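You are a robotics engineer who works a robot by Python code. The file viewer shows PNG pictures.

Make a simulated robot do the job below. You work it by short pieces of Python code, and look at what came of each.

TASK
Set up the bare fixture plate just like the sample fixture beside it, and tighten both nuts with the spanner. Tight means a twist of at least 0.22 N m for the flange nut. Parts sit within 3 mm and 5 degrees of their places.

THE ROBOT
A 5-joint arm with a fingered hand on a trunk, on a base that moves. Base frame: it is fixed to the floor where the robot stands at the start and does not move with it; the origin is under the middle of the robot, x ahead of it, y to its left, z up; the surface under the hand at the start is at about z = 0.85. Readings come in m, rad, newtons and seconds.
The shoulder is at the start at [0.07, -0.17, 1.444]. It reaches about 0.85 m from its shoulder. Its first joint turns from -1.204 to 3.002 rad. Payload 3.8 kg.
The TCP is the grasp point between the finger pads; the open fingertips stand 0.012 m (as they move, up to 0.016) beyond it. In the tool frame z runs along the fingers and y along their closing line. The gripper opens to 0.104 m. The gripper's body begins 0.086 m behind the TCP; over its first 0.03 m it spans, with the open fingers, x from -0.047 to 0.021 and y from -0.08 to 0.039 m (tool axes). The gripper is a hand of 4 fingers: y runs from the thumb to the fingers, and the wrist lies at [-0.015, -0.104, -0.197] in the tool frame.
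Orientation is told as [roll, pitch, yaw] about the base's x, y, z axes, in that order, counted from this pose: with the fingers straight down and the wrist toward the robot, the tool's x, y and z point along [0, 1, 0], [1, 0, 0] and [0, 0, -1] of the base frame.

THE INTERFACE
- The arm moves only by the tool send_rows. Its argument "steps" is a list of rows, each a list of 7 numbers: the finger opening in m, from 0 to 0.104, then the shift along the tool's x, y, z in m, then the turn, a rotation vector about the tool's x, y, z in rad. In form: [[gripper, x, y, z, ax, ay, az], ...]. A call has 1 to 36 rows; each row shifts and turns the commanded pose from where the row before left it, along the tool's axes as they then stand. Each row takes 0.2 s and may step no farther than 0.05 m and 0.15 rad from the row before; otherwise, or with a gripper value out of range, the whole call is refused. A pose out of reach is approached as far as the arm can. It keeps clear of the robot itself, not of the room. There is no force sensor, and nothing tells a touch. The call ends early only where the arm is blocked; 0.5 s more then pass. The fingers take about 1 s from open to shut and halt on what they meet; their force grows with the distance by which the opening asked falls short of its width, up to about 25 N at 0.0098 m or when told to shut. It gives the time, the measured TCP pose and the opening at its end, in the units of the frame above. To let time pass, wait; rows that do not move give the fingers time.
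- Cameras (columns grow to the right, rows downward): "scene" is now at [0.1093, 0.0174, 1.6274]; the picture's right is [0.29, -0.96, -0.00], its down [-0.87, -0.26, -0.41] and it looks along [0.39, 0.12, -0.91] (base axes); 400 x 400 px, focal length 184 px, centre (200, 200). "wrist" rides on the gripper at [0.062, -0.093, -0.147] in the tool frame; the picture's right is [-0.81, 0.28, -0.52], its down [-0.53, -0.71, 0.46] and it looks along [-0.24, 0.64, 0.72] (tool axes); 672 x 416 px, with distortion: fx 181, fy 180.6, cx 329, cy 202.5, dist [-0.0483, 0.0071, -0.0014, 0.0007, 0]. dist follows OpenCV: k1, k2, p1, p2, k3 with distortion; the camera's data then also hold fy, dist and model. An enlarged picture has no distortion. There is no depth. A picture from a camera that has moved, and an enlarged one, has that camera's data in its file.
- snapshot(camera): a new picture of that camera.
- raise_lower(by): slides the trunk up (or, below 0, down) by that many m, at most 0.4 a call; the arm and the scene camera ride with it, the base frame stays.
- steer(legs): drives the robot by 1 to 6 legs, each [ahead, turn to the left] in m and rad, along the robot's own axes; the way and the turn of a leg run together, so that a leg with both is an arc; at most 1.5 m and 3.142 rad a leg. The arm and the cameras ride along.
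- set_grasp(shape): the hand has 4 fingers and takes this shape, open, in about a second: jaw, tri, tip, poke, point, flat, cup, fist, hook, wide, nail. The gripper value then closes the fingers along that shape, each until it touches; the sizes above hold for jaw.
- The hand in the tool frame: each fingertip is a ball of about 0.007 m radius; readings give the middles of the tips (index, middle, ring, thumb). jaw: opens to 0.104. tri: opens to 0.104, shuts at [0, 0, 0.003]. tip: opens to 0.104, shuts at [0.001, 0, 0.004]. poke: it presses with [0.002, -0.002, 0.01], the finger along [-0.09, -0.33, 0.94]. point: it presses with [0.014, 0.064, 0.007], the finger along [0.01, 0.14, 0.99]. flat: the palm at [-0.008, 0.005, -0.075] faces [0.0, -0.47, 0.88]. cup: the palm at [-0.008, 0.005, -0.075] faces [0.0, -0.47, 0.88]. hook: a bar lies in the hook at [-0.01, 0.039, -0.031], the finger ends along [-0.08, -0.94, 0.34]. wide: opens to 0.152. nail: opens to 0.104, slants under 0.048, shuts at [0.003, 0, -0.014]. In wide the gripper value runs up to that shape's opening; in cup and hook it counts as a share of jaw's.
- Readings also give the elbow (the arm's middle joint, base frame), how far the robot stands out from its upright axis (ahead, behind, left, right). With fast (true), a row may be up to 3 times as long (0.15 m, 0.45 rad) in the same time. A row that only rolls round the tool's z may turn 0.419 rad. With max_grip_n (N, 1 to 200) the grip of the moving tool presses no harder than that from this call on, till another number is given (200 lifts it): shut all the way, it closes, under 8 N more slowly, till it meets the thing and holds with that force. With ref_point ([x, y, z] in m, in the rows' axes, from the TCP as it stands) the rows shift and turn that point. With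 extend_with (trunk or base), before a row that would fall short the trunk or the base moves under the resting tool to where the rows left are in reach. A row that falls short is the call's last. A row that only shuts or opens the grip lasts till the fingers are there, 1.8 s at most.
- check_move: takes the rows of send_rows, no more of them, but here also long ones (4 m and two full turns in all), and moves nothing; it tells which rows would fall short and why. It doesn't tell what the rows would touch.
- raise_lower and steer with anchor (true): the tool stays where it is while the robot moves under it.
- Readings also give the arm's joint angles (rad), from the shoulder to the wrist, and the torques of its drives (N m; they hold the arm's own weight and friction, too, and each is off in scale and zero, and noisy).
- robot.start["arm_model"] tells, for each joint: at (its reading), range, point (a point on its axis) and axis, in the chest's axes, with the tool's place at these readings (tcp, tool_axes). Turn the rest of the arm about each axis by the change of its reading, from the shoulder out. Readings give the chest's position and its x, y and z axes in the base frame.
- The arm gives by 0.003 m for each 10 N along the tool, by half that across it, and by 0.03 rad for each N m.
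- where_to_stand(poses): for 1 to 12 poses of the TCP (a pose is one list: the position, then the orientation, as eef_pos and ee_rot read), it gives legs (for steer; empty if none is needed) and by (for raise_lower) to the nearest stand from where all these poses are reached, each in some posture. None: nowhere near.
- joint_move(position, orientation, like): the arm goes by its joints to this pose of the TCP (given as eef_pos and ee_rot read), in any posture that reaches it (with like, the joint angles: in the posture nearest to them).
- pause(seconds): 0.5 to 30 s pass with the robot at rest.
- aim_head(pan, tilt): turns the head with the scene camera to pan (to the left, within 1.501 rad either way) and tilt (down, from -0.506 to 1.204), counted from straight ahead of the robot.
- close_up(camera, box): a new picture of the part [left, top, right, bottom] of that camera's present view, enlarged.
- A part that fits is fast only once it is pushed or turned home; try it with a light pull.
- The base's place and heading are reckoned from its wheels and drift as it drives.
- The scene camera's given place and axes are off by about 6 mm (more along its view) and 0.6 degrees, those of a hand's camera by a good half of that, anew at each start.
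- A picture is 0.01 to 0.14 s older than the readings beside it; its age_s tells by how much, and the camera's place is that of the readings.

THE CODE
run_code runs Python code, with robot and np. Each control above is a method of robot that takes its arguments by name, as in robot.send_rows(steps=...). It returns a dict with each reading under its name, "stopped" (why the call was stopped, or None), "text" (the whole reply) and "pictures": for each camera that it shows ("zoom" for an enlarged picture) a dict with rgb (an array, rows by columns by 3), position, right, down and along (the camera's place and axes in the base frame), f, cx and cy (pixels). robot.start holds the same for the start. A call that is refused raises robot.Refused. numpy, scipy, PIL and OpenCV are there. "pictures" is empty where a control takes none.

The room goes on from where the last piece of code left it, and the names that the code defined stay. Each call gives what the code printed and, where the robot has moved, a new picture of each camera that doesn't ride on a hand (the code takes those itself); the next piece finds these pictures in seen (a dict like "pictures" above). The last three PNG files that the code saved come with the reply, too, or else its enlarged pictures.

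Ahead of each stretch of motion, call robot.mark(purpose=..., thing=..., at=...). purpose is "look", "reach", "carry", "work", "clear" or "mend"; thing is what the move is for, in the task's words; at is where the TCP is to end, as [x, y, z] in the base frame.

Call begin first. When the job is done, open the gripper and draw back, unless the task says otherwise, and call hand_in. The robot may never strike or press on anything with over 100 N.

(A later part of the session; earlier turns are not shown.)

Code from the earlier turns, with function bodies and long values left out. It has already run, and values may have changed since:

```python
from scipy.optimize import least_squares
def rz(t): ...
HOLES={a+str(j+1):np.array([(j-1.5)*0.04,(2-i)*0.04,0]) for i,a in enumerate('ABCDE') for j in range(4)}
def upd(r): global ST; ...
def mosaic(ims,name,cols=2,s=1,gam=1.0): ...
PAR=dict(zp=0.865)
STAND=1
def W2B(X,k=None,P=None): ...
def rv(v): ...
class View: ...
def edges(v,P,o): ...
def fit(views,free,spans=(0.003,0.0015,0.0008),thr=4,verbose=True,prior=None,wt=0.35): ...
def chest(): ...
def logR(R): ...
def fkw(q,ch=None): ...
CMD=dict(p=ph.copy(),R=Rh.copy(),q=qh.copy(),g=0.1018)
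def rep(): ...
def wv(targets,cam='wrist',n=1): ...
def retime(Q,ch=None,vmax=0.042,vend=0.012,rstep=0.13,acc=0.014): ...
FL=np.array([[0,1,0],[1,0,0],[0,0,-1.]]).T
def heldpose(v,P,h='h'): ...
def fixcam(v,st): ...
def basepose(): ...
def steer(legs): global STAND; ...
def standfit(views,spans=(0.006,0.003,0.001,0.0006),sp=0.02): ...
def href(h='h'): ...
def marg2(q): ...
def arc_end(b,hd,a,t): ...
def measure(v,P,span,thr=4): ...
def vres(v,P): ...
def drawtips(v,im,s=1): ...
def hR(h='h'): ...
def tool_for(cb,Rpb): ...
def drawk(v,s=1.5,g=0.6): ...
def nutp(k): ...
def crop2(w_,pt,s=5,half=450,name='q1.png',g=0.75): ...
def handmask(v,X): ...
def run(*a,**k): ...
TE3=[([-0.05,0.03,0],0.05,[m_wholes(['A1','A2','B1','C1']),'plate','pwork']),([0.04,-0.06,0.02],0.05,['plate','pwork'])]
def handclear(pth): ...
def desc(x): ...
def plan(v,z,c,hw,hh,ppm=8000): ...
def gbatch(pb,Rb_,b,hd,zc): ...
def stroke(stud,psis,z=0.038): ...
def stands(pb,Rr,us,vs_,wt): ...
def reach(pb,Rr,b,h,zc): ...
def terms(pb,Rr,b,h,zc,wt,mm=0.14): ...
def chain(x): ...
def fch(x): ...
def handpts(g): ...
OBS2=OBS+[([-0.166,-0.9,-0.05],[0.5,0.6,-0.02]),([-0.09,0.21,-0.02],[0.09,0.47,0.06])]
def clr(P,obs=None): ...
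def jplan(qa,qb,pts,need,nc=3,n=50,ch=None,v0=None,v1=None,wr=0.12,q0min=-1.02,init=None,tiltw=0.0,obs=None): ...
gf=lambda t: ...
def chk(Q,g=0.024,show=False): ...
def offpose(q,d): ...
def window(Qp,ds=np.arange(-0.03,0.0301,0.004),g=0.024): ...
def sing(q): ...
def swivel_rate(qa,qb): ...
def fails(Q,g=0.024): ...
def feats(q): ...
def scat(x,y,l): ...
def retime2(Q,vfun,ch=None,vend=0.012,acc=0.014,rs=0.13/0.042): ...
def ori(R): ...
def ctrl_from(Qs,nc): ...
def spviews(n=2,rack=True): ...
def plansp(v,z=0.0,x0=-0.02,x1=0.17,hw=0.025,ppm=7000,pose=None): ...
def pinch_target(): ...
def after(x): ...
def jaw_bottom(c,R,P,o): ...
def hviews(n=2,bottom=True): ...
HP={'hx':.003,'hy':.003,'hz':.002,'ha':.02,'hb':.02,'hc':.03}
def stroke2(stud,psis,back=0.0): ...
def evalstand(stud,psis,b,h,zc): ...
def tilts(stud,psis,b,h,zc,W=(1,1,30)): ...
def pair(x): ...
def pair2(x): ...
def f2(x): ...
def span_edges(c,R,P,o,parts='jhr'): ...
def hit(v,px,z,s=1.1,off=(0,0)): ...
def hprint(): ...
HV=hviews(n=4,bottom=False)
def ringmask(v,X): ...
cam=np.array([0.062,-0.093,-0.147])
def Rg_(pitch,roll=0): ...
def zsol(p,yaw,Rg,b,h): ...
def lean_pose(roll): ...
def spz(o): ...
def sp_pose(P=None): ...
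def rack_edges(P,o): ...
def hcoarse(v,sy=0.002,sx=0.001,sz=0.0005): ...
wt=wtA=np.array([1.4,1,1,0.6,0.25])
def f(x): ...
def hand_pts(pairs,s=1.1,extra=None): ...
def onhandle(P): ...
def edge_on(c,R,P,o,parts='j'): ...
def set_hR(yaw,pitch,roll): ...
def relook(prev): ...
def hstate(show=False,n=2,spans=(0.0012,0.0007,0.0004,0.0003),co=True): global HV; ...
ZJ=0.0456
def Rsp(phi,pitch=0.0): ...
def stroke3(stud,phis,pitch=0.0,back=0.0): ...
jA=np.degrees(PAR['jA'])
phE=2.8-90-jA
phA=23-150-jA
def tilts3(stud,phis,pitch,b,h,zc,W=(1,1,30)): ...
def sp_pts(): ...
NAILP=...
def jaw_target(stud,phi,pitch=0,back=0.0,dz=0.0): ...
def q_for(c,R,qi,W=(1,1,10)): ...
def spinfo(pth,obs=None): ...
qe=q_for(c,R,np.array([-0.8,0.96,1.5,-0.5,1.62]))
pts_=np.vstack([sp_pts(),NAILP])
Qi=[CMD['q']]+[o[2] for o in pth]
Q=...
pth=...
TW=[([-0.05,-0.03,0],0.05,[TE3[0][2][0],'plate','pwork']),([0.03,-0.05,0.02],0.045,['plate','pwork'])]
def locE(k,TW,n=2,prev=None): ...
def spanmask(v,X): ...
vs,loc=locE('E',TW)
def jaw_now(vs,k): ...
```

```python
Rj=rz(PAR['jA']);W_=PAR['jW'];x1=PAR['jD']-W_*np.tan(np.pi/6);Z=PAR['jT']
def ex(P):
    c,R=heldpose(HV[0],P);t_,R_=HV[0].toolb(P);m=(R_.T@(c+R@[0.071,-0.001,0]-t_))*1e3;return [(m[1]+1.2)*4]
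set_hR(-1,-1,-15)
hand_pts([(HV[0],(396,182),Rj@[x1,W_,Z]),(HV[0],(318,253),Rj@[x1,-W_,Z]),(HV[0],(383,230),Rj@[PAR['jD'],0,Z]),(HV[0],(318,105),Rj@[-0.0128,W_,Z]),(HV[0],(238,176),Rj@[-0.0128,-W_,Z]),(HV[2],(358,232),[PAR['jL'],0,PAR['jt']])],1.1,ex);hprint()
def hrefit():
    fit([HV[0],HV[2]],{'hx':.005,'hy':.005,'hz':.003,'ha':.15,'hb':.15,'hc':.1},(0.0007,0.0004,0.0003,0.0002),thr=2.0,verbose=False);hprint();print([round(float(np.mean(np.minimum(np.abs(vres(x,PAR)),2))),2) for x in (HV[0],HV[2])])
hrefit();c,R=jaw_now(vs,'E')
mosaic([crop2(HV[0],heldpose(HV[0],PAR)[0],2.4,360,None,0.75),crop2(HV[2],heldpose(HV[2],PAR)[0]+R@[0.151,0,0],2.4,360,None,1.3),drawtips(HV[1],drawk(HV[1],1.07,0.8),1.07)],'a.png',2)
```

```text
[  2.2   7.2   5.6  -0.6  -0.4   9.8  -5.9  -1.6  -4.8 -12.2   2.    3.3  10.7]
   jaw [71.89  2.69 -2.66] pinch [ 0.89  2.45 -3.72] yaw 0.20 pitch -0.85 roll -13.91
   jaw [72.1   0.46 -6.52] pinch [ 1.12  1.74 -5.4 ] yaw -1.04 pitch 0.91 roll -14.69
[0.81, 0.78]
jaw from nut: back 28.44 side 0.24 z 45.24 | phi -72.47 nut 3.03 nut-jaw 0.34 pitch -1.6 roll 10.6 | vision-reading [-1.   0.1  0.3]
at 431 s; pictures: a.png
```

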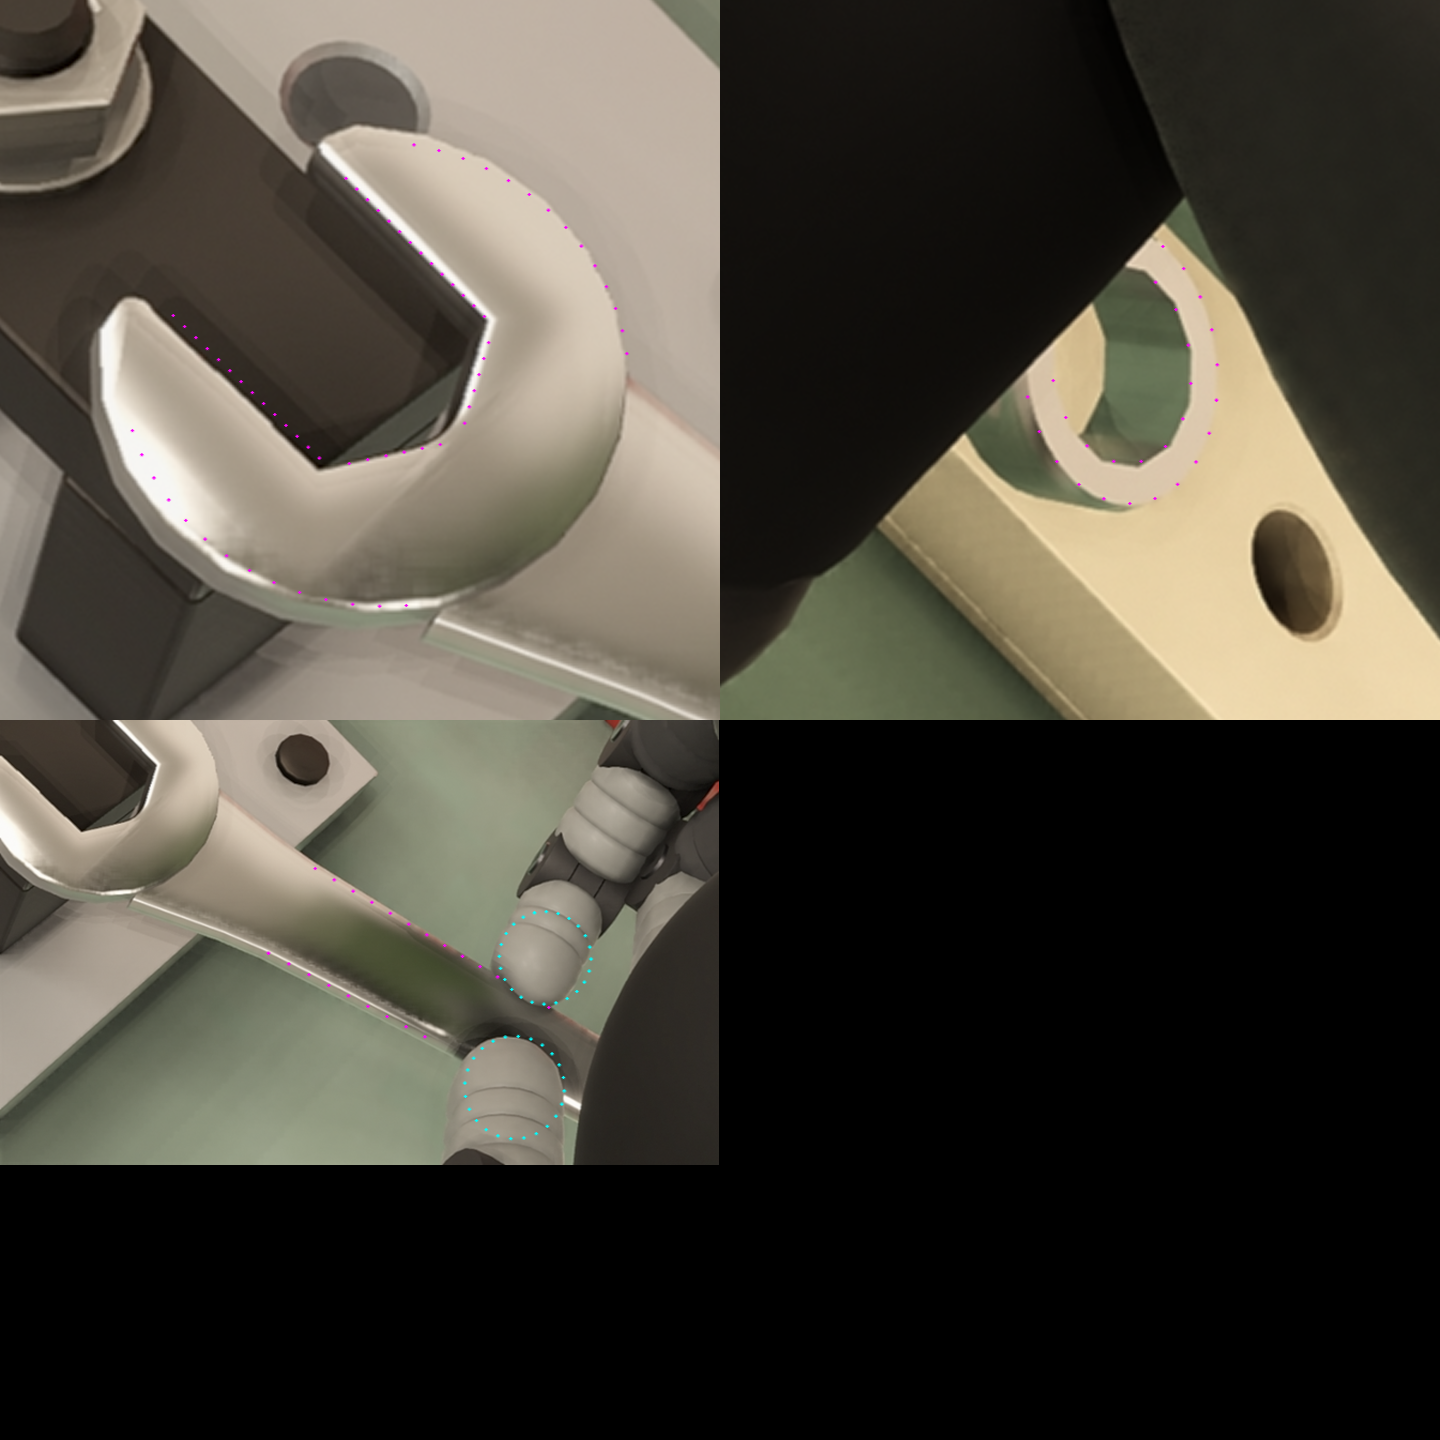

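```python
x0=np.array([PAR[k] for k in HP]);R0_=hR();j0=href();r0=j0+R0_@[0.151,0,0];out=[]
for dj in (-0.003,-0.006,-0.009):
  for dr in (0,-4):
    PAR.update(zip(HP,x0));j=j0+(j0-cam)/np.linalg.norm(j0-cam)*dj+[0.0003,-0.0003,0];u=(r0-cam)/np.linalg.norm(r0-cam)
    t=least_squares(lambda t:np.linalg.norm(r0+u*t[0]-j)-0.151,[0.0]).x[0];d=(r0+u*t-j)/0.151
    R=rv(np.cross(R0_[:,0],d))@R0_@rv([-np.radians(dr),0,0]);w=logR(R@FL.T);PAR.update(hx=j[0],hy=j[1],hz=j[2],ha=w[0],hb=w[1],hc=w[2]);hrefit()
    out.append((np.mean(np.minimum(np.abs(vres(HV[0],PAR)),2))*2+np.mean(np.minimum(np.abs(vres(HV[2],PAR)),2)),[PAR[k] for k in HP]))
PAR.update(zip(HP,min(out)[1]));hprint();c,R=jaw_now(vs,'E')
SC=wv([(nutp('E')+[0,-0.03,0],0.03,['nutE','clampE'])],'scene',n=4)[0]
SC.objs=SC.objs+[lambda P,o:span_edges(*heldpose(vs[0],P),P,o,'jh')]
ob=SC.objs;im1=crop2(SC,nutp('E')+[0,-0.025,0],6,360,None,0.7);SC.objs=[];im2=crop2(SC,nutp('E')+[0,-0.025,0],6,360,None,0.7);SC.objs=ob
mosaic([crop2(HV[0],heldpose(HV[0],PAR)[0],2.4,360,None,0.75),crop2(HV[2],heldpose(HV[2],PAR)[0]+R@[0.151,0,0],2.4,360,None,1.3),im1,im2],'a.png',2)
```

```text
jaw [ 72.5   -2.51 -11.01] pinch [ 1.6  -0.01 -8.06] yaw -2.03 pitch 2.38 roll -15.23
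[0.72, 0.44]
   jaw [ 72.5  -2.5 -11. ] pinch [ 1.6   0.   -8.06] yaw -2.02 pitch 2.37 roll -15.26
[0.72, 0.44]
   jaw [ 72.49  -2.57 -11.09] pinch [ 1.6  -0.04 -8.11] yaw -2.04 pitch 2.41 roll -15.18
[0.72, 0.44]
   jaw [ 72.49  -2.56 -11.09] pinch [ 1.6  -0.03 -8.1 ] yaw -2.04 pitch 2.41 roll -15.19
[0.72, 0.44]
   jaw [ 72.49  -2.61 -11.16] pinch [ 1.6  -0.07 -8.15] yaw -2.06 pitch 2.44 roll -15.14
[0.73, 0.44]
   jaw [ 71.96  -3.31 -12.06] pinch [ 1.11 -0.32 -8.44] yaw -2.42 pitch 2.93 roll -15.59
[0.82, 0.47]
   jaw [ 72.49  -2.56 -11.09] pinch [ 1.6  -0.03 -8.1 ] yaw -2.04 pitch 2.41 roll -15.19
jaw from nut: back 28.71 side -2.90 z 50.01 | phi -71.58 nut 3.03 nut-jaw -0.55 pitch -3.1 roll 11.1 | vision-reading [-1.   0.1  0.3]
at 431 s; pictures: a.png
```

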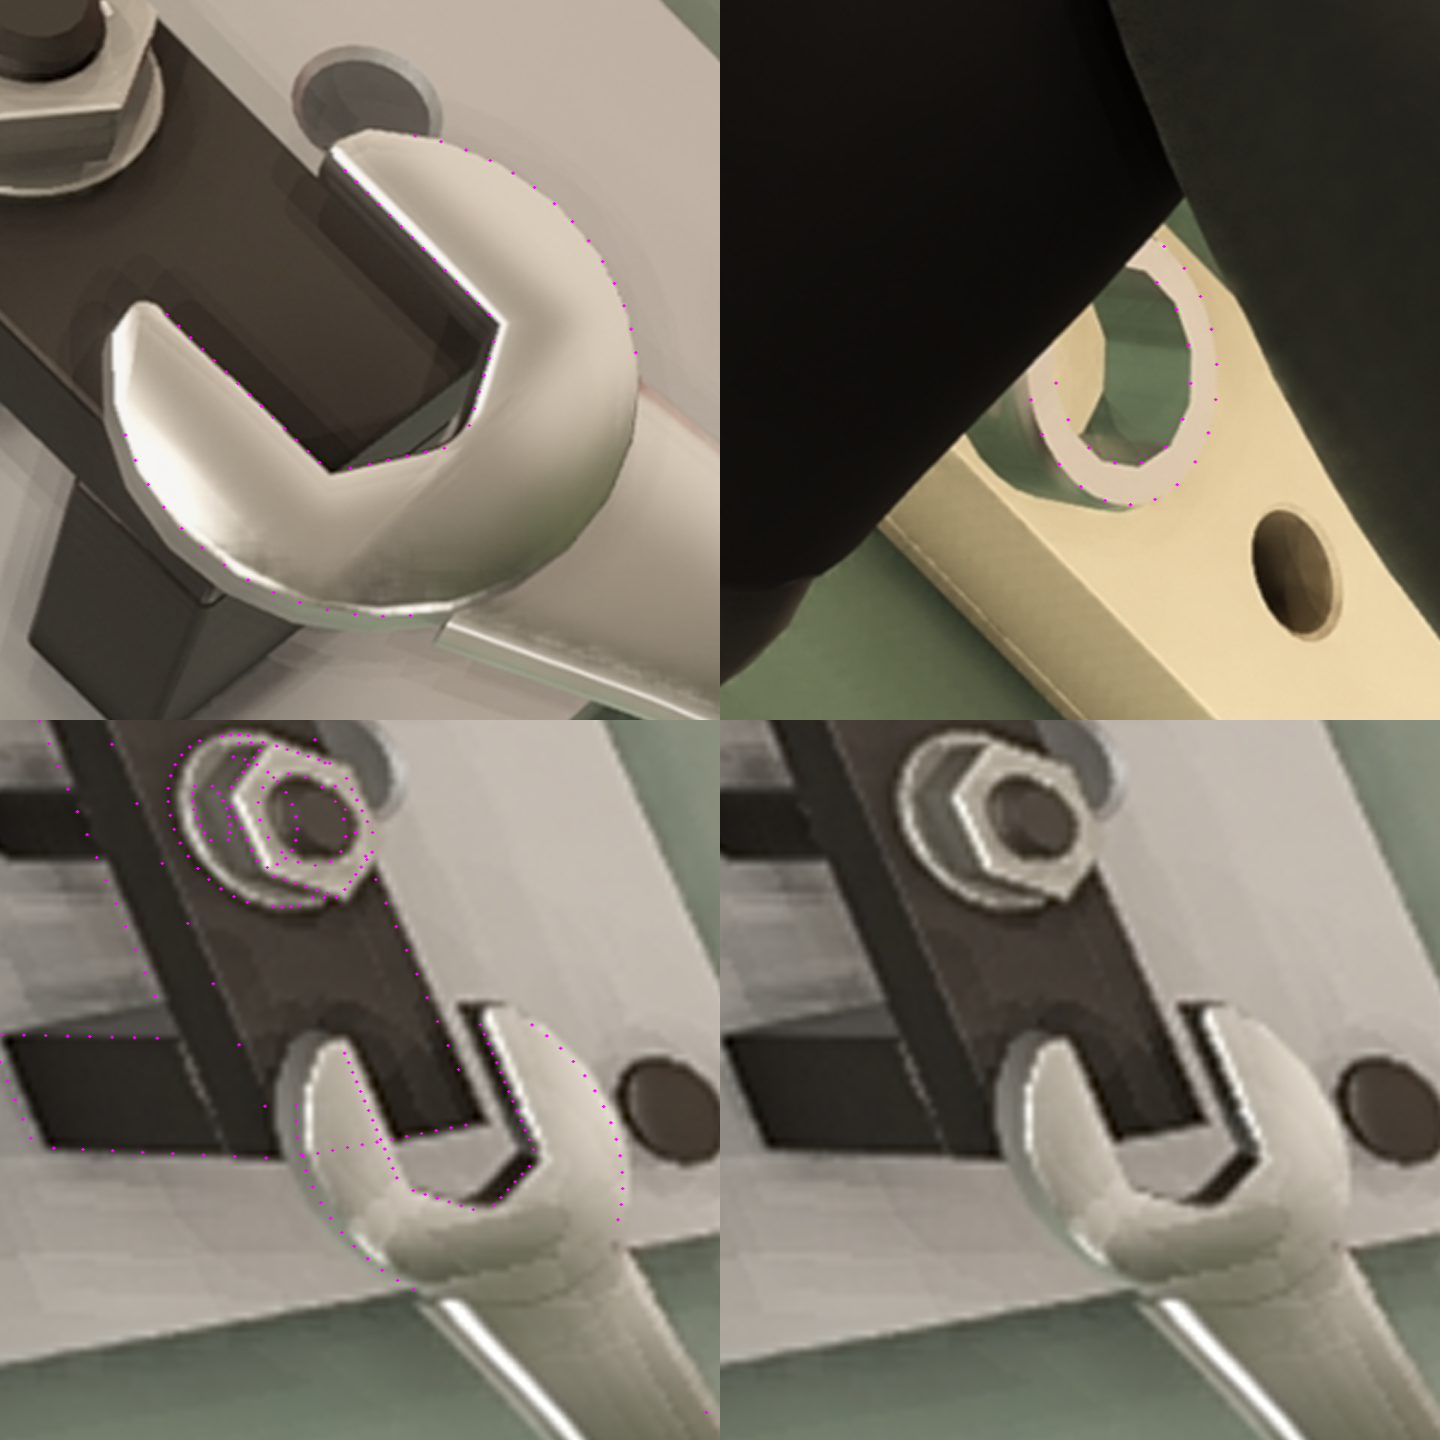

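```python
def both(vs,SC,k,verbose=True):
    pz=SC.pose;sl={f'n{pz}_{j}':0.003 for j in range(3)};hp={'hx':.003,'hy':.003,'hz':.003,'ha':.1,'hb':.1,'hc':.1}
    ob=SC.objs;SC.objs=['nut'+k];SC.keep=lambda v,X:spanmask_from(vs[0],v,X);fit([SC],sl,(0.0015,0.001,0.0007),thr=2.5,verbose=False)
    SJ=fixcam(View(SC.p,'scene',STAND,pz,[lambda P,o:span_edges(*heldpose(vs[0],P),P,o,'j')]),ST);SJ.keep=None
    for rep_ in range(2): fit([HV[0],HV[2],SJ],hp,(0.0007,0.0004) if rep_ else (0.001,),thr=2.0,verbose=False)
    hprint();print([round(float(np.mean(np.minimum(np.abs(vres(x,PAR)),2))),2) for x in (HV[0],HV[2],SJ,SC)]);return SJ
def spanmask_from(vh,v,X):
    class V: pass
    w=V();w.toolb=vh.toolb;w.camb=v.camb;return spanmask(w,X)
SJ=both(vs,SC,'E');c,R=jaw_now(vs,'E')
mosaic([crop2(HV[0],heldpose(HV[0],PAR)[0],2.4,360,None,0.75),crop2(SJ,nutp('E')+[0,-0.025,0],6,360,None,0.7)],'a.png',2)
b0,h0=basepose();dph=np.array([0,-10,-21,-33,-42]);pbE,RrE=stroke3('E3',phE+dph)
for dh in (-12,-9,-6,-3,0,3,6,9,12):
    s_=least_squares(lambda x:terms(pbE,RrE,b0[:2],h0+dh,x[0],wt),[1.44],x_scale=[0.05],bounds=([1.25],[1.485]));tilts3('E3',phE+dph,0,b0[:2],h0+dh,s_.x[0])
```

```text
jaw [ 72.5   -2.47 -10.93] pinch [ 1.6   0.02 -8.02] yaw -2.01 pitch 2.35 roll -15.17
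[0.73, 0.45, 0.9, 0.88]
jaw from nut: back 28.69 side -2.81 z 49.85 | phi -71.60 nut 3.03 nut-jaw -0.53 pitch -3.1 roll 11.1 | vision-reading [-1.   0.1  0.3]
[-0.523 -0.121] 52.5 1.485 -73: roll 13.9 pitch 6.9 | -83: roll 12.4 pitch 4.8 | -94: roll 10.7 pitch 3.0 | -105: roll 9.0 pitch 1.5 | -114: roll 7.9 pitch 0.6 [-0.32  0.77  1.51 -0.87  1.03] [-0.34  0.64  1.67 -1.32  1.57]
[-0.523 -0.121] 55.5 1.485 -73: roll 14.7 pitch 4.8 | -83: roll 13.3 pitch 3.1 | -94: roll 11.8 pitch 1.7 | -105: roll 10.4 pitch 0.6 | -114: roll 9.4 pitch -0.2 [-0.4   0.83  1.52 -0.81  1.16] [-0.4   0.7   1.68 -1.28  1.68]
[-0.523 -0.121] 58.5 1.485 -73: roll 14.7 pitch 2.8 | -83: roll 13.6 pitch 1.3 | -93: roll 12.4 pitch 0.2 | -105: roll 11.4 pitch -0.7 | -114: roll 10.7 pitch -1.4 [-0.49  0.88  1.52 -0.74  1.29] [-0.48  0.76  1.69 -1.23  1.79]
[-0.523 -0.121] 61.5 1.485 -72: roll 14.1 pitch 1.0 | -82: roll 13.3 pitch -0.3 | -93: roll 12.6 pitch -1.4 | -105: roll 12.0 pitch -2.2 | -114: roll 11.6 pitch -2.8 [-0.58  0.93  1.52 -0.68  1.42] [-0.56  0.81  1.69 -1.18  1.91]
[-0.523 -0.121] 64.5 1.394 -72: roll -1.0 pitch -2.1 | -80: roll 6.4 pitch -4.7 | -92: roll 6.4 pitch -4.0 | -105: roll 5.3 pitch -10.3 | -114: roll 2.6 pitch -12.8 [-1.18  1.57  1.82 -0.57  2.32] [-1.14  1.57  2.   -0.85  2.95]
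[-0.523 -0.121] 67.5 1.431 -72: roll 6.2 pitch -3.7 | -82: roll 7.5 pitch -6.2 | -93: roll 9.2 pitch -8.6 | -104: roll 11.4 pitch -10.1 | -113: roll 13.1 pitch -10.5 [-1.15  1.42  1.71 -0.49  2.21] [-0.95  1.22  1.89 -0.98  2.55]
[-0.523 -0.121] 70.5 1.446 -72: roll 6.4 pitch -3.2 | -82: roll 7.4 pitch -5.3 | -93: roll 8.7 pitch -7.6 | -104: roll 10.3 pitch -9.7 | -113: roll 11.7 pitch -10.8 [-1.11  1.3   1.65 -0.48  2.13] [-0.98  1.17  1.83 -0.93  2.57]
[-0.523 -0.121] 73.5 1.463 -72: roll 6.3 pitch -2.7 | -82: roll 7.1 pitch -4.5 | -93: roll 8.2 pitch -6.7 | -105: roll 9.5 pitch -9.1 | -113: roll 10.6 pitch -10.6 [-1.08  1.2   1.59 -0.46  2.07] [-0.99  1.1   1.77 -0.89  2.57]
[-0.523 -0.121] 76.5 1.479 -72: roll 6.0 pitch -2.2 | -82: roll 6.7 pitch -3.9 | -93: roll 7.7 pitch -6.0 | -105: roll 8.8 pitch -8.5 | -113: roll 9.7 pitch -10.3 [-1.05  1.11  1.52 -0.43  2.02] [-0.99  1.04  1.71 -0.85  2.56]
at 431 s; pictures: a.png
```

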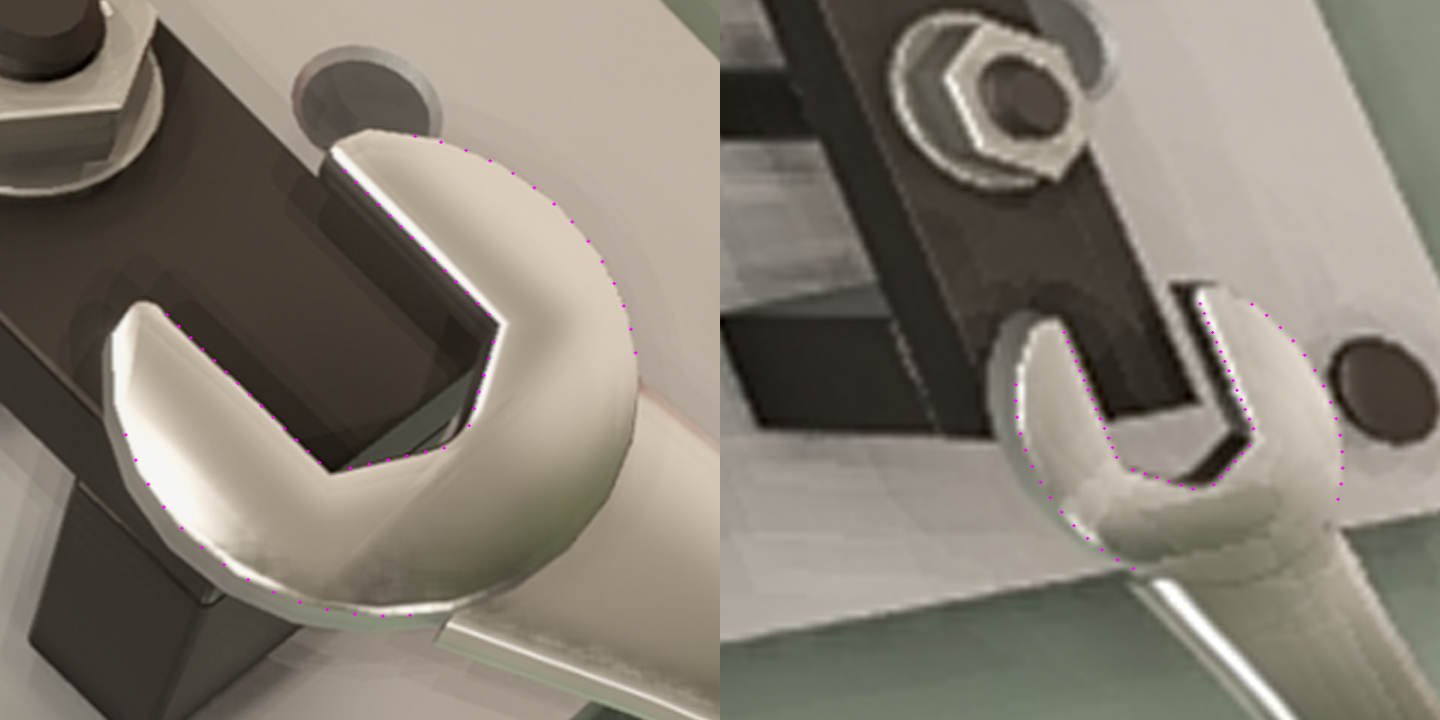

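```python
def terms2(pb,Rr,b,h,zc,wt,mm=0.10):
    q,g,ok=gbatch(pb,Rr,b,h,zc);return np.r_[np.degrees(g)*wt,40*np.maximum(0,mm-marg2(q)),60*np.maximum(0,-1.03-q[:,0]),60*np.maximum(0,q[:,1]-1.33),400*np.maximum(0,reach(pb,Rr,b,h,zc)-0.605),200*max(0,b[0]+0.42)]
hR_true=[PAR[k] for k in HP]
def with_roll(extra):
    """aim for the spanner rolled by extra degrees in the world (same sense as now)"""
    def stroke4(stud,phis,pitch=0.0):
        Rs=[Rsp(p_,pitch)@rv([np.radians(extra),0,0]) for p_ in phis];Rr=np.array([R@hR().T for R in Rs])
        return np.array([HOLES[stud]+[0,0,ZJ] for R in Rs])-Rr@href(),Rr
    return stroke4
dph=np.array([0,-10,-20,-30,-40]);wt=np.array([1.4,1,0.8,0.5,0.2])
for extra in (2,):
 for nm,ph,pit in (('E3',phE,-1),('A3',phA,2)):
  pb_,Rr_=with_roll(extra)(nm,ph+dph,pit);print(nm,extra)
  for u in np.arange(-0.72,-0.43,0.04):
    line=''
    for v in np.arange(-0.35,0.06,0.05):
        best=None
        for hi in (55,75,90):
            s_=least_squares(lambda x:terms2(pb_,Rr_,(u,v),x[0],x[1],wt),[hi+np.degrees(np.arctan2(pb_[1,1]-v,pb_[1,0]-u)),1.42],x_scale=[10,0.05],bounds=([0,1.2],[160,1.485]),max_nfev=25)
            if best is None or s_.cost<best.cost: best=s_
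        line+=' |%4.1f h%3.0f z%.2f'%(np.abs(best.fun).max(),*best.x)
    print('%.2f'%u,line)
```

```text
E3 2
-0.72  | 4.7 h 44 z1.23 | 5.0 h 38 z1.26 | 5.3 h 32 z1.26 | 5.4 h 25 z1.25 | 5.5 h 19 z1.22 | 6.6 h 14 z1.20 | 8.3 h 10 z1.20 |10.8 h  7 z1.20 |13.5 h  7 z1.20
-0.68  | 5.1 h 45 z1.36 | 5.4 h 39 z1.38 | 5.6 h 33 z1.38 | 5.7 h 27 z1.38 | 5.9 h 20 z1.36 | 6.0 h 13 z1.33 | 6.1 h  6 z1.28 | 7.4 h  0 z1.20 |12.7 h  0 z1.20
-0.64  | 5.2 h 48 z1.44 | 5.5 h 42 z1.46 | 5.7 h 36 z1.46 | 5.9 h 29 z1.46 | 6.0 h 21 z1.44 | 6.1 h 14 z1.42 | 6.1 h  6 z1.39 | 7.5 h  0 z1.36 |13.7 h  0 z1.36
-0.60  | 5.2 h 51 z1.48 | 5.5 h 45 z1.48 | 5.8 h 38 z1.48 | 5.9 h 31 z1.48 | 6.0 h 23 z1.48 | 5.9 h 15 z1.48 | 6.1 h  6 z1.46 | 7.6 h  0 z1.43 | 9.0 h 76 z1.48
-0.56  | 5.4 h 53 z1.48 | 5.7 h 47 z1.48 | 6.0 h 40 z1.48 | 6.2 h 33 z1.48 | 6.2 h 25 z1.48 | 6.1 h 16 z1.48 | 6.8 h 75 z1.48 | 6.9 h 70 z1.48 | 7.5 h 67 z1.48
-0.52  | 5.5 h 56 z1.48 | 5.9 h 50 z1.48 | 6.2 h 43 z1.48 | 6.4 h 35 z1.48 | 6.4 h 27 z1.48 | 6.2 h 76 z1.48 | 5.2 h 71 z1.48 | 5.1 h 66 z1.48 | 5.8 h 62 z1.48
-0.48  | 5.5 h 60 z1.48 | 5.9 h 55 z1.48 | 6.3 h 48 z1.48 | 6.6 h 39 z1.48 | 6.0 h 80 z1.48 | 4.7 h 74 z1.48 | 3.9 h 68 z1.48 | 3.3 h 63 z1.48 | 4.1 h 58 z1.48
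-0.44  | 5.3 h 66 z1.48 | 5.8 h 60 z1.48 | 6.3 h 54 z1.48 | 6.8 h 45 z1.48 | 3.8 h 79 z1.48 | 2.7 h 72 z1.48 | 2.1 h 65 z1.48 | 1.8 h 60 z1.48 | 2.6 h 54 z1.48
A3 2
-0.72  |10.2 h 80 z1.20 | 3.6 h 72 z1.21 | 2.8 h 65 z1.26 | 2.7 h 60 z1.33 | 2.7 h 56 z1.37 | 2.8 h 53 z1.41 | 2.9 h 49 z1.43 | 3.0 h 44 z1.45 | 3.2 h 40 z1.46
-0.68  | 3.8 h 75 z1.23 | 2.5 h 69 z1.29 | 2.3 h 65 z1.36 | 2.2 h 61 z1.41 | 2.2 h 58 z1.44 | 2.3 h 55 z1.47 | 2.5 h 50 z1.48 | 2.8 h 45 z1.48 | 3.1 h 40 z1.48
-0.64  | 2.1 h 74 z1.30 | 1.9 h 70 z1.37 | 1.7 h 67 z1.43 | 1.7 h 64 z1.47 | 1.8 h 60 z1.48 | 2.1 h 55 z1.48 | 2.4 h 50 z1.48 | 2.8 h 45 z1.48 | 3.2 h 40 z1.48
-0.60  | 1.5 h 75 z1.37 | 1.3 h 72 z1.43 | 1.2 h 69 z1.48 | 1.3 h 65 z1.48 | 1.6 h 61 z1.48 | 1.9 h 56 z1.48 | 2.3 h 51 z1.48 | 2.7 h 46 z1.48 | 3.2 h 40 z1.48
-0.56  | 0.9 h 77 z1.43 | 0.7 h 75 z1.48 | 0.8 h 71 z1.48 | 1.1 h 66 z1.48 | 1.4 h 62 z1.48 | 1.7 h 57 z1.48 | 2.2 h 53 z1.48 | 2.6 h 47 z1.48 | 3.1 h 42 z1.48
-0.52  | 0.4 h 80 z1.47 | 0.4 h 76 z1.48 | 0.5 h 72 z1.48 | 0.8 h 68 z1.48 | 1.1 h 64 z1.48 | 1.5 h 60 z1.48 | 1.9 h 55 z1.48 | 2.4 h 50 z1.48 | 2.9 h 44 z1.48
-0.48  | 0.5 h 80 z1.44 | 0.5 h 77 z1.46 | 0.5 h 75 z1.48 | 0.5 h 71 z1.48 | 0.7 h 67 z1.48 | 1.1 h 63 z1.48 | 1.5 h 58 z1.48 | 1.9 h 53 z1.48 | 2.5 h 47 z1.48
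-0.44  | 0.8 h 83 z1.45 | 0.8 h 80 z1.47 | 0.7 h 78 z1.48 | 0.6 h 75 z1.48 | 0.5 h 71 z1.48 | 0.5 h 67 z1.48 | 0.8 h 63 z1.48 | 1.2 h 58 z1.48 | 1.7 h 52 z1.48
at 431 s; pictures: none, as the robot has not moved
```

```python
zc0=chest()[0][2]
for dh in (-6,-3,0,3):
    for zc in (zc0,): tilts3('A3',phA-2+dph,2,b0[:2],h0+dh,zc)
print('second flat')
pb_,Rr_=with_roll(2)('A3',phA-60+dph*0.7,0)
for u in np.arange(-0.72,-0.43,0.06):
    line=''
    for v in np.arange(-0.35,0.06,0.1):
        best=None
        for hi in (35,55,75):
            s_=least_squares(lambda x:terms2(pb_,Rr_,(u,v),x[0],x[1],wt),[hi+np.degrees(np.arctan2(pb_[1,1]-v,pb_[1,0]-u))-15,1.42],x_scale=[10,0.05],bounds=([-20,1.2],[160,1.485]),max_nfev=25)
            if best is None or s_.cost<best.cost: best=s_
        line+=' |%4.1f h%3.0f z%.2f'%(np.abs(best.fun).max(),*best.x)
    print('%.2f'%u,line)
print('E after a forward arc')
for a_,t_ in ((0.06,2),(0.08,0),(0.1,-1),(0.1,-4),(0.12,-4),(0.13,-7)):
    b,h=arc_end(b0,h0,a_,np.radians(t_));tilts3('E3',phE+dph,-1,b,h,1.485)
tilts3('E3',phE+dph,-1,(-0.45,-0.07),67,1.485);tilts3('A3',phA-2+dph,2,(-0.45,-0.07),67,1.485)
```

```text
[-0.523 -0.121] 58.5 1.478 -114: roll 0.2 pitch 2.0 | -124: roll -0.8 pitch 1.9 | -134: roll -1.3 pitch 2.1 | -144: roll -1.4 pitch 2.3 | -154: roll -0.9 pitch 2.3 [-0.    0.4   1.53 -1.57  1.44] [ 0.13  0.27  1.43 -1.83  2.08]
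[-0.523 -0.121] 61.5 1.478 -114: roll 2.6 pitch 2.4 | -124: roll 1.8 pitch 2.1 | -134: roll 1.4 pitch 1.9 | -144: roll 1.3 pitch 1.7 | -154: roll 1.8 pitch 1.2 [-0.06  0.46  1.56 -1.56  1.51] [ 0.09  0.33  1.46 -1.83  2.12]
[-0.523 -0.121] 64.5 1.478 -114: roll 5.1 pitch 2.5 | -124: roll 4.4 pitch 1.9 | -134: roll 4.0 pitch 1.4 | -144: roll 4.0 pitch 0.8 | -154: roll 4.4 pitch -0.1 [-0.11  0.52  1.58 -1.55  1.59] [ 0.04  0.39  1.48 -1.83  2.16]
[-0.523 -0.121] 67.5 1.478 -114: roll 7.5 pitch 2.2 | -124: roll 6.9 pitch 1.4 | -134: roll 6.6 pitch 0.6 | -144: roll 6.7 pitch -0.4 | -154: roll 6.9 pitch -1.6 [-0.18  0.59  1.59 -1.53  1.67] [-0.01  0.46  1.51 -1.82  2.2 ]
second flat
-0.72  |30.3 h 98 z1.20 |15.6 h 75 z1.20 | 9.6 h 61 z1.29 | 4.4 h 51 z1.34 | 0.2 h 43 z1.36
-0.66  |17.7 h 85 z1.20 |10.5 h 68 z1.30 | 4.3 h 58 z1.37 | 1.1 h 50 z1.42 | 0.8 h 42 z1.41
-0.60  |13.0 h 77 z1.27 | 6.0 h 66 z1.37 | 1.8 h 58 z1.44 | 1.6 h 51 z1.45 | 1.2 h 43 z1.45
-0.54  | 9.2 h 74 z1.34 | 2.3 h 66 z1.42 | 2.3 h 60 z1.46 | 2.1 h 53 z1.48 | 1.6 h 45 z1.48
-0.48  | 5.6 h 74 z1.39 | 2.9 h 68 z1.46 | 2.7 h 63 z1.48 | 2.5 h 56 z1.48 | 2.2 h 48 z1.48
E after a forward arc
[-0.498 -0.067] 66.5 1.485 -72: roll 7.0 pitch -2.1 | -82: roll 7.0 pitch -3.3 | -92: roll 7.3 pitch -4.5 | -102: roll 7.9 pitch -5.7 | -112: roll 8.6 pitch -7.0 [-0.95  1.05  1.55 -0.45  1.78] [-0.91  0.95  1.74 -0.9   2.28]
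[-0.488 -0.049] 64.5 1.485 -72: roll 6.4 pitch -1.9 | -82: roll 6.4 pitch -2.9 | -92: roll 6.7 pitch -4.0 | -102: roll 7.3 pitch -5.2 | -112: roll 7.9 pitch -6.4 [-0.96  1.05  1.57 -0.45  1.75] [-0.93  0.94  1.76 -0.9   2.25]
[-0.479 -0.031] 63.5 1.485 -72: roll 5.2 pitch -1.7 | -82: roll 5.2 pitch -2.6 | -92: roll 5.6 pitch -3.6 | -102: roll 6.3 pitch -4.7 | -112: roll 7.0 pitch -5.9 [-1.    1.05  1.58 -0.43  1.75] [-0.97  0.94  1.77 -0.88  2.26]
[-0.477 -0.032] 60.5 1.485 -72: roll 7.1 pitch -1.5 | -82: roll 6.8 pitch -2.5 | -92: roll 6.9 pitch -3.4 | -102: roll 7.2 pitch -4.4 | -112: roll 7.7 pitch -5.3 [-0.92  1.03  1.6  -0.48  1.66] [-0.9   0.91  1.78 -0.93  2.15]
[-0.467 -0.015] 60.5 1.485 -72: roll 5.3 pitch -1.4 | -82: roll 5.1 pitch -2.3 | -92: roll 5.4 pitch -3.1 | -102: roll 5.9 pitch -4.1 | -112: roll 6.6 pitch -5.1 [-0.98  1.04  1.6  -0.44  1.69] [-0.96  0.92  1.79 -0.89  2.2 ]
[-0.46  -0.008] 57.5 1.485 -72: roll 6.3 pitch -1.2 | -82: roll 5.9 pitch -2.1 | -92: roll 5.9 pitch -2.9 | -102: roll 6.2 pitch -3.7 | -112: roll 6.6 pitch -4.5 [-0.94  1.02  1.62 -0.47  1.62] [-0.92  0.9   1.8  -0.92  2.11]
[-0.45 -0.07] 67 1.485 -72: roll 3.8 pitch -1.7 | -82: roll 3.9 pitch -2.3 | -92: roll 4.4 pitch -3.1 | -102: roll 5.0 pitch -3.9 | -112: roll 5.7 pitch -4.8 [-1.02  1.    1.7  -0.56  1.77] [-0.95  0.85  1.86 -1.01  2.24]
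[-0.45 -0.07] 67 1.485 -114: roll 4.4 pitch 1.6 | -124: roll 4.0 pitch 1.1 | -134: roll 4.0 pitch 0.6 | -144: roll 4.1 pitch -0.1 | -154: roll 4.6 pitch -1.2 [-0.41  0.53  1.82 -1.53  1.77] [-0.24  0.39  1.76 -1.84  2.3 ]
at 431 s; pictures: none, as the robot has not moved
```

```python
def finger_sph():
    ft=np.array(ST['fingertips']);i,th=ft[0],ft[3]
    sp=[(i+t*np.array([0,0.017,-0.004]),0.0072+0.001*t) for t in np.linspace(0,1,4)]+[(i+[0,0.017,-0.004]+t*np.array([0,0.012,-0.022]),0.009) for t in np.linspace(0,1,6)]
    sp+=[(th+t*np.array([0,-0.024,-0.008]),0.0085+0.002*t) for t in np.linspace(0,1,5)]+[(th+[0,-0.024,-0.008]+t*np.array([0,-0.005,-0.03]),0.012) for t in np.linspace(0,1,4)]
    sp+=[(i+[0,-0.004,0.008],0.0015),(th+[0,0.005,0.009],0.0015)]+[(np.array([x,y,z]),0.009) for x in(-0.009,-0.026) for y,z in((0.012,-0.036),(0.034,-0.036))]
    return np.array([s[0] for s in sp]),np.array([s[1] for s in sp])
OBF=[o for k,o in enumerate(OBS2) if k!=7]
def fclear(o):
    C,r_=finger_sph();P=W2B(o[0]+C@o[1].T);d=np.minimum(clr(P,OBF),np.linalg.norm(P-[-0.06,-0.08,0.039],axis=1)-0.010)-r_;return d.min(),int(d.argmin())
def ringclear(o):
    c,R=spz(o);a=np.linspace(0,2*np.pi,24);P=np.vstack([c+np.c_[0.151+r_*np.cos(a),r_*np.sin(a),0*a-0.0047]@R.T for r_ in(0.0102,0.007)]+[c+np.c_[np.linspace(0.03,0.14,23),np.full(23,s*0.007),np.full(23,-0.0022)]@R.T for s in(1,-1)])
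    return (np.linalg.norm(P-[-0.06,-0.08,0.039],axis=1)-0.010).min()
def pose_list(stud,items,qi,W=(1,1,10)):
    out=[]
    for phi,pit,back,dz in items:
        c,R=jaw_target(stud,phi,pit,back,dz);qi=q_for(c,R,qi,W);out.append((*fkw(qi),qi))
    return out
def plist(pl):
    for o in pl:
        c,R=spz(o);f_=fclear(o);print('jaw',(c*1e3).round(1),'phi %.1f pitch %.1f roll %.1f'%(np.degrees(np.arctan2(R[1,0],R[0,0])),np.degrees(R[2,0]),np.degrees(R[2,1])),'finger %.1f (%d) ball %.1f'%(f_[0]*1e3,f_[1],ringclear(o)*1e3),o[2].round(2))
phA=np.degrees(PAR['kAa'])-150-jA;print(phA)
plist(pose_list('A3',[(phA,4.5,0.028,0.003),(phA,4.5,0.015,0.001),(phA,4.5,0,0.001),(phA-10,3,0,0),(phA-25,2,0,0),(phA-40,2,0,0)],np.array([-0.11,0.52,1.58,-1.55,1.59])))
print();plist(pose_list('A3',[(phA-60,0,0.028,0.003),(phA-60,0,0.015,0.001),(phA-60,0,0,0.0),(phA-70,0,0,0),(phA-85,0,0,0),(phA-100,0,0,0)],np.array([0.1,0.35,1.4,-1.85,2.4])))
```

```text
-112.78099556075864
jaw [ 2.6 57.9 50.6] phi -113.3 pitch 5.2 roll 5.7 finger 21.5 (19) ball 10.1 [-0.18  0.49  1.68 -1.64  1.58]
jaw [10.5 68.2 47.6] phi -113.2 pitch 5.2 roll 5.2 finger 13.2 (8) ball 8.7 [-0.13  0.48  1.63 -1.63  1.56]
jaw [19.7 80.  46.5] phi -113.2 pitch 5.3 roll 4.8 finger 5.1 (7) ball 16.1 [-0.08  0.47  1.58 -1.62  1.53]
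jaw [19.7 80.  45.5] phi -123.0 pitch 3.0 roll 4.4 finger 13.6 (9) ball 15.5 [-0.07  0.44  1.57 -1.67  1.7 ]
jaw [19.7 80.  45.5] phi -137.9 pitch 1.2 roll 4.0 finger 11.5 (19) ball 46.8 [-0.02  0.39  1.54 -1.75  1.93]
jaw [19.7 80.  45.5] phi -152.9 pitch 0.1 roll 4.3 finger 10.2 (19) ball 85.8 [ 0.05  0.35  1.47 -1.83  2.17]

jaw [-8.1 83.7 48.6] phi -172.7 pitch -3.1 roll 3.1 finger 29.1 (4) ball 138.7 [ 0.09  0.25  1.46 -1.91  2.53]
jaw [ 4.8 82.  46.6] phi -172.7 pitch -3.6 roll 3.7 finger 17.0 (4) ball 135.3 [ 0.11  0.27  1.41 -1.89  2.52]
jaw [19.7 80.  45.5] phi -172.6 pitch -4.1 roll 4.4 finger 6.6 (4) ball 131.3 [ 0.13  0.29  1.37 -1.87  2.51]
jaw [19.7 80.1 45.5] phi 177.5 pitch -6.2 roll 4.9 finger 7.5 (4) ball 146.3 [ 0.19  0.26  1.28 -1.88  2.68]
jaw [19.6 80.1 45.5] phi 162.7 pitch -10.4 roll 4.8 finger 12.5 (4) ball 159.4 [ 0.29  0.23  1.13 -1.85  2.94]
jaw [19.6 80.2 45.5] phi 147.7 pitch -15.4 roll 3.1 finger 22.0 (4) ball 167.2 [ 0.4   0.21  0.93 -1.79  3.21]
at 431 s; pictures: none, as the robot has not moved
```

```python
for zc in (1.487,1.4775,1.465,1.45,1.435):
    tilts3('A3',phA+dph,3,b0[:2],h0,zc)
```

```text
[-0.523 -0.121] 64.5 1.487 -113: roll 4.5 pitch 3.6 | -123: roll 4.0 pitch 3.0 | -133: roll 3.8 pitch 2.5 | -143: roll 3.9 pitch 1.9 | -153: roll 4.4 pitch 1.1 [-0.1   0.51  1.54 -1.53  1.55] [ 0.05  0.39  1.44 -1.8   2.13]
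[-0.523 -0.121] 64.5 1.478 -113: roll 5.0 pitch 3.7 | -123: roll 4.4 pitch 3.0 | -133: roll 4.2 pitch 2.5 | -143: roll 4.3 pitch 1.8 | -153: roll 4.7 pitch 1.0 [-0.11  0.53  1.57 -1.56  1.55] [ 0.04  0.4   1.48 -1.84  2.12]
[-0.523 -0.121] 64.5 1.465 -113: roll 5.7 pitch 3.8 | -123: roll 5.0 pitch 3.1 | -133: roll 4.7 pitch 2.4 | -143: roll 4.8 pitch 1.7 | -153: roll 5.1 pitch 0.8 [-0.11  0.55  1.62 -1.6   1.56] [ 0.04  0.41  1.52 -1.88  2.12]
[-0.523 -0.121] 64.5 1.45 -113: roll 6.4 pitch 4.0 | -123: roll 5.8 pitch 3.1 | -133: roll 5.4 pitch 2.4 | -143: roll 5.4 pitch 1.6 | -153: roll 5.6 pitch 0.6 [-0.12  0.57  1.67 -1.64  1.56] [ 0.04  0.43  1.58 -1.93  2.12]
[-0.523 -0.121] 64.5 1.435 -113: roll 7.2 pitch 4.2 | -123: roll 6.5 pitch 3.2 | -133: roll 6.1 pitch 2.4 | -143: roll 5.9 pitch 1.5 | -153: roll 6.1 pitch 0.5 [-0.13  0.6   1.72 -1.68  1.56] [ 0.03  0.45  1.63 -1.98  2.11]
at 431 s; pictures: none, as the robot has not moved
```

```python
cA,RA=jaw_target('A3',phA,4,0.028,0.003);pA=tool_for(cA,RA)[0]
robot.mark(purpose='carry',thing='spanner to the first flange nut',at=pA.tolist())
r=steer([[0.0,float(np.radians(-4))]])
s_=wv([([0,0.34,0.015],0.13,['sholes'])],'scene');standfit(s_);print(basepose());rep()
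hstate(co=False,show=True,spans=(0.0008,0.0005,0.0003,0.0002))
pl=pose_list('A3',[(phA,3.5,0.028,0.003),(phA,3.5,0.015,0.001),(phA,3.5,0,0.0005),(phA-10,3,0,0),(phA-25,2,0,0),(phA-40,2,0,0)],np.array([-0.11,0.52,1.58,-1.55,1.59]));plist(pl)
```

```text
cmd vs model [-1.1  1.1 -0.1] q diff [-0.003  0.001  0.005 -0.005  0.002] fit 0.62
base (array([-0.5228, -0.1209,  0.61  ]), np.float64(60.52101685166008))
t 432.6 bench mm [  37.9 -217.7   37.6] err mm [ 0.5 -0.5 -0.2] rot err [ 2.  1. -1.] yaw 12.7 tilt 4.0 open 0.007 chest z 1.4775 tq [-2.61, 8.64, 0.91, -0.05, 0.06]
stand change [ 0.1 -0.1  0.9] med [0.58] {'s260': [-0.0, -0.0, -0.0, 0.0, -0.3, 0.1]}
(array([-0.523 , -0.1203,  0.61  ]), np.float64(60.47168860611937))
t 432.6 bench mm [  37.6 -217.6   37.6] err mm [ 0.5 -0.5 -0.2] rot err [ 2.  1. -1.] yaw 12.7 tilt 4.0 open 0.007 chest z 1.4775 tq [-2.61, 8.64, 0.91, -0.05, 0.06]
   jaw [72.14 -1.53 -8.11] pinch [ 1.19  0.49 -6.49] yaw -1.64 pitch 1.31 roll -11.39
   res [0.77, 1.09] jaw bench [  20.3 -148.1   46.8] tips [[4.3, 7.9, -14.2], [2.1, -12.2, -14.4]]
jaw [ 2.7 57.7 50.3] phi -112.7 pitch 3.4 roll -0.7 finger 20.1 (9) ball 5.8 [-0.14  0.44  1.68 -1.59  1.51]
jaw [10.7 68.  47.5] phi -112.7 pitch 3.3 roll -1.1 finger 11.8 (8) ball 4.0 [-0.1   0.44  1.63 -1.58  1.49]
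jaw [19.8 79.8 46.1] phi -112.7 pitch 3.2 roll -1.5 finger 3.6 (7) ball 12.7 [-0.05  0.43  1.57 -1.57  1.47]
jaw [19.8 79.8 45.6] phi -122.6 pitch 2.8 roll -2.5 finger 12.8 (9) ball 14.6 [-0.02  0.4   1.56 -1.64  1.62]
jaw [19.8 79.8 45.6] phi -137.7 pitch 2.5 roll -3.3 finger 13.7 (4) ball 46.8 [ 0.03  0.35  1.53 -1.74  1.85]
jaw [19.8 79.8 45.6] phi -152.7 pitch 3.0 roll -2.7 finger 14.6 (4) ball 86.0 [ 0.1   0.31  1.46 -1.84  2.08]
at 433 s; pictures: scene, a.png
```

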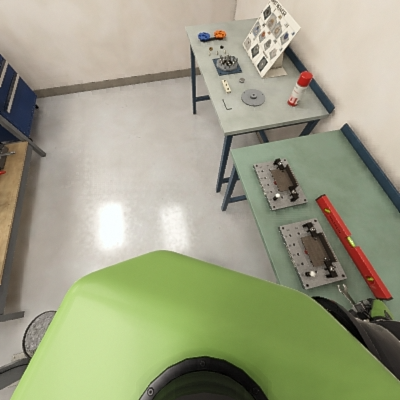

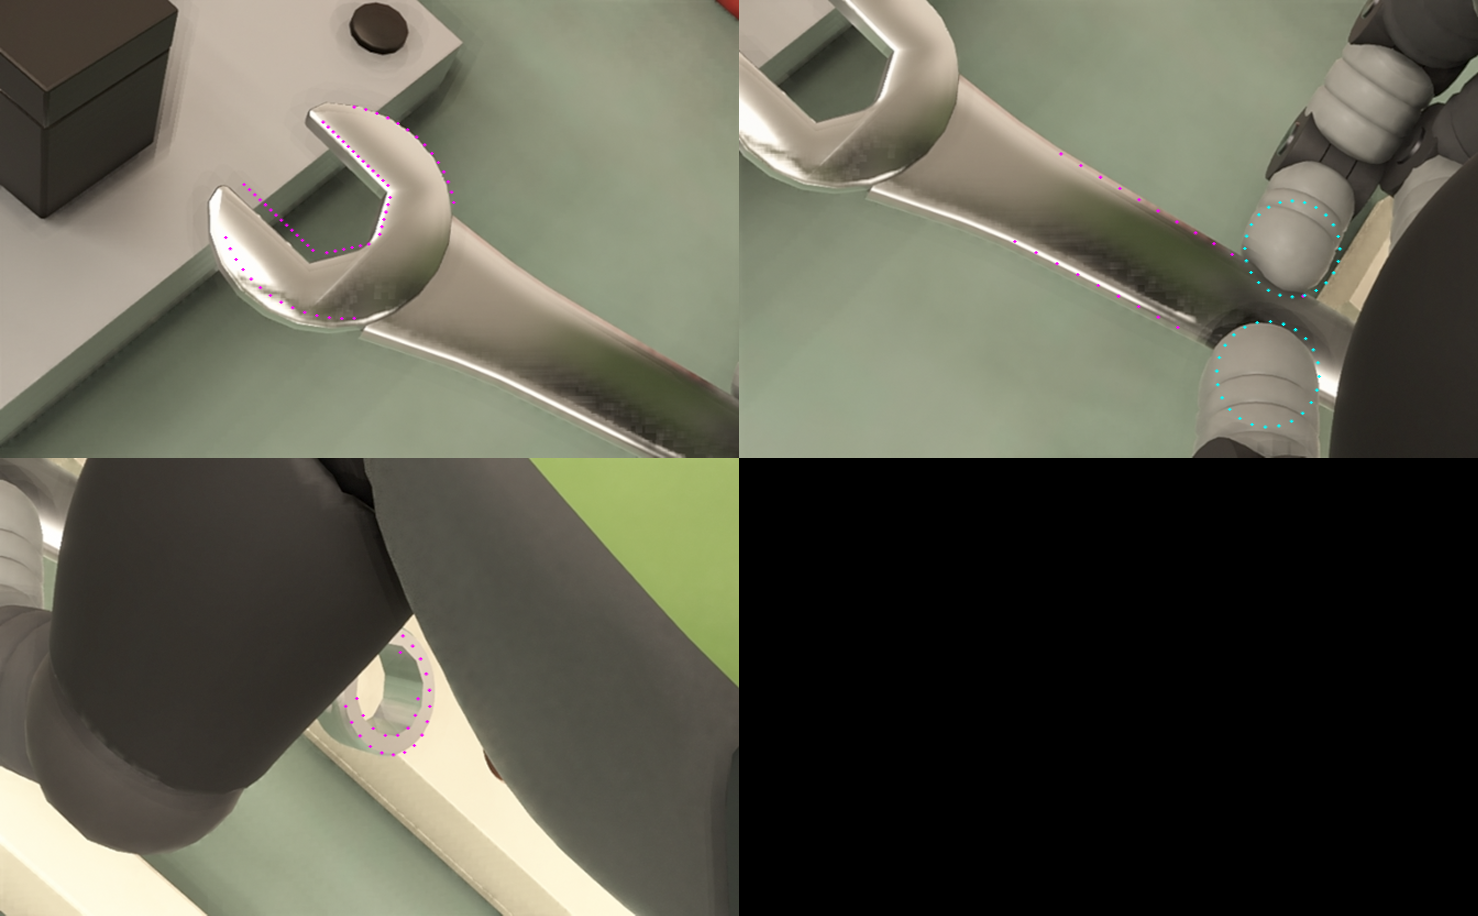

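```python
def getpose():
    R=hR();return np.r_[href()+R@[0.071,0,0],np.degrees(np.arctan2(-R[1,0],-R[0,0])),np.degrees(np.arcsin(R[2,0])),np.degrees(np.arcsin(R[2,1]))]
def setpose(x):
    set_hR(*x[3:]);j=np.array(x[:3])-hR()@[0.071,0,0];PAR.update(hx=j[0],hy=j[1],hz=j[2])
def hscore(views):
    s=0
    for v,w in views:
        measure(v,PAR,0.00035,2.0);r=np.abs(vres(v,PAR));o,_=v.camb(PAR);X=edges(v,PAR,o)[0];n=int(v.keep(v,X).sum()) if getattr(v,'keep',None) else len(X)
        s+=w*(np.minimum(r,1.5).sum()+1.5*max(0,n-len(r))+1.5*3)/(n+3)
    return s
def robust(rolls,dzs=(0,),verbose=True):
    x0=np.array([PAR[k] for k in HP]);R0_=hR();j0=href();r0=j0+R0_@[0.151,0,0];out=[];roll0=getpose()[5]
    for ro in rolls:
        for dj in dzs:
            PAR.update(zip(HP,x0));j=j0+(j0-cam)/np.linalg.norm(j0-cam)*dj;u=(r0-cam)/np.linalg.norm(r0-cam)
            t=least_squares(lambda t:np.linalg.norm(r0+u*t[0]-j)-0.151,[0.0]).x[0];d=(r0+u*t-j)/0.151
            R=rv(np.cross(R0_[:,0],d))@R0_@rv([-np.radians(ro-roll0),0,0]);w=logR(R@FL.T);PAR.update(hx=j[0],hy=j[1],hz=j[2],ha=w[0],hb=w[1],hc=w[2])
            hcoarse(HV[0],0.0008,0.0005,0.0002)
            fit([HV[0],HV[2]],{'hx':.005,'hy':.005,'hz':.003,'ha':.1,'hb':.1,'hc':.1},(0.0008,0.0005,0.0003,0.0002),thr=2.0,verbose=False)
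            out.append((hscore([(HV[0],2),(HV[2],1)]),[PAR[k] for k in HP],getpose()))
    out.sort(key=lambda a:a[0])
    if verbose:
        for o in out[:5]: print('%.2f'%o[0],(o[2]*[1e3,1e3,1e3,1,1,1]).round(1))
    PAR.update(zip(HP,out[0][1]));hprint()
robust((-15,-20,-25,-30),(-0.002,-0.006))
c,R=heldpose(HV[0],PAR);mosaic([crop2(HV[0],c,2.4,360,None,0.75),crop2(HV[2],c+R@[0.151,0,0],2.4,360,None,1.6),drawtips(HV[1],drawk(HV[1],1.07,0.8),1.07)],'a.png',2)
```

```text
2.10 [  1.6  -0.6  -8.4  -2.7   1.8 -19.3]
2.55 [  1.5  -0.6  -8.3  -2.6   1.7 -19.8]
2.66 [  1.5  -0.   -7.5  -2.2   1.2 -23.8]
2.67 [  1.6  -0.2  -6.7  -2.5   2.5 -21.9]
2.68 [  1.6  -0.5  -6.5  -1.9   2.2 -22.6]
   jaw [ 72.44  -3.86 -10.58] pinch [ 1.55 -0.58 -8.4 ] yaw -2.65 pitch 1.76 roll -19.28
at 433 s; pictures: a.png
```

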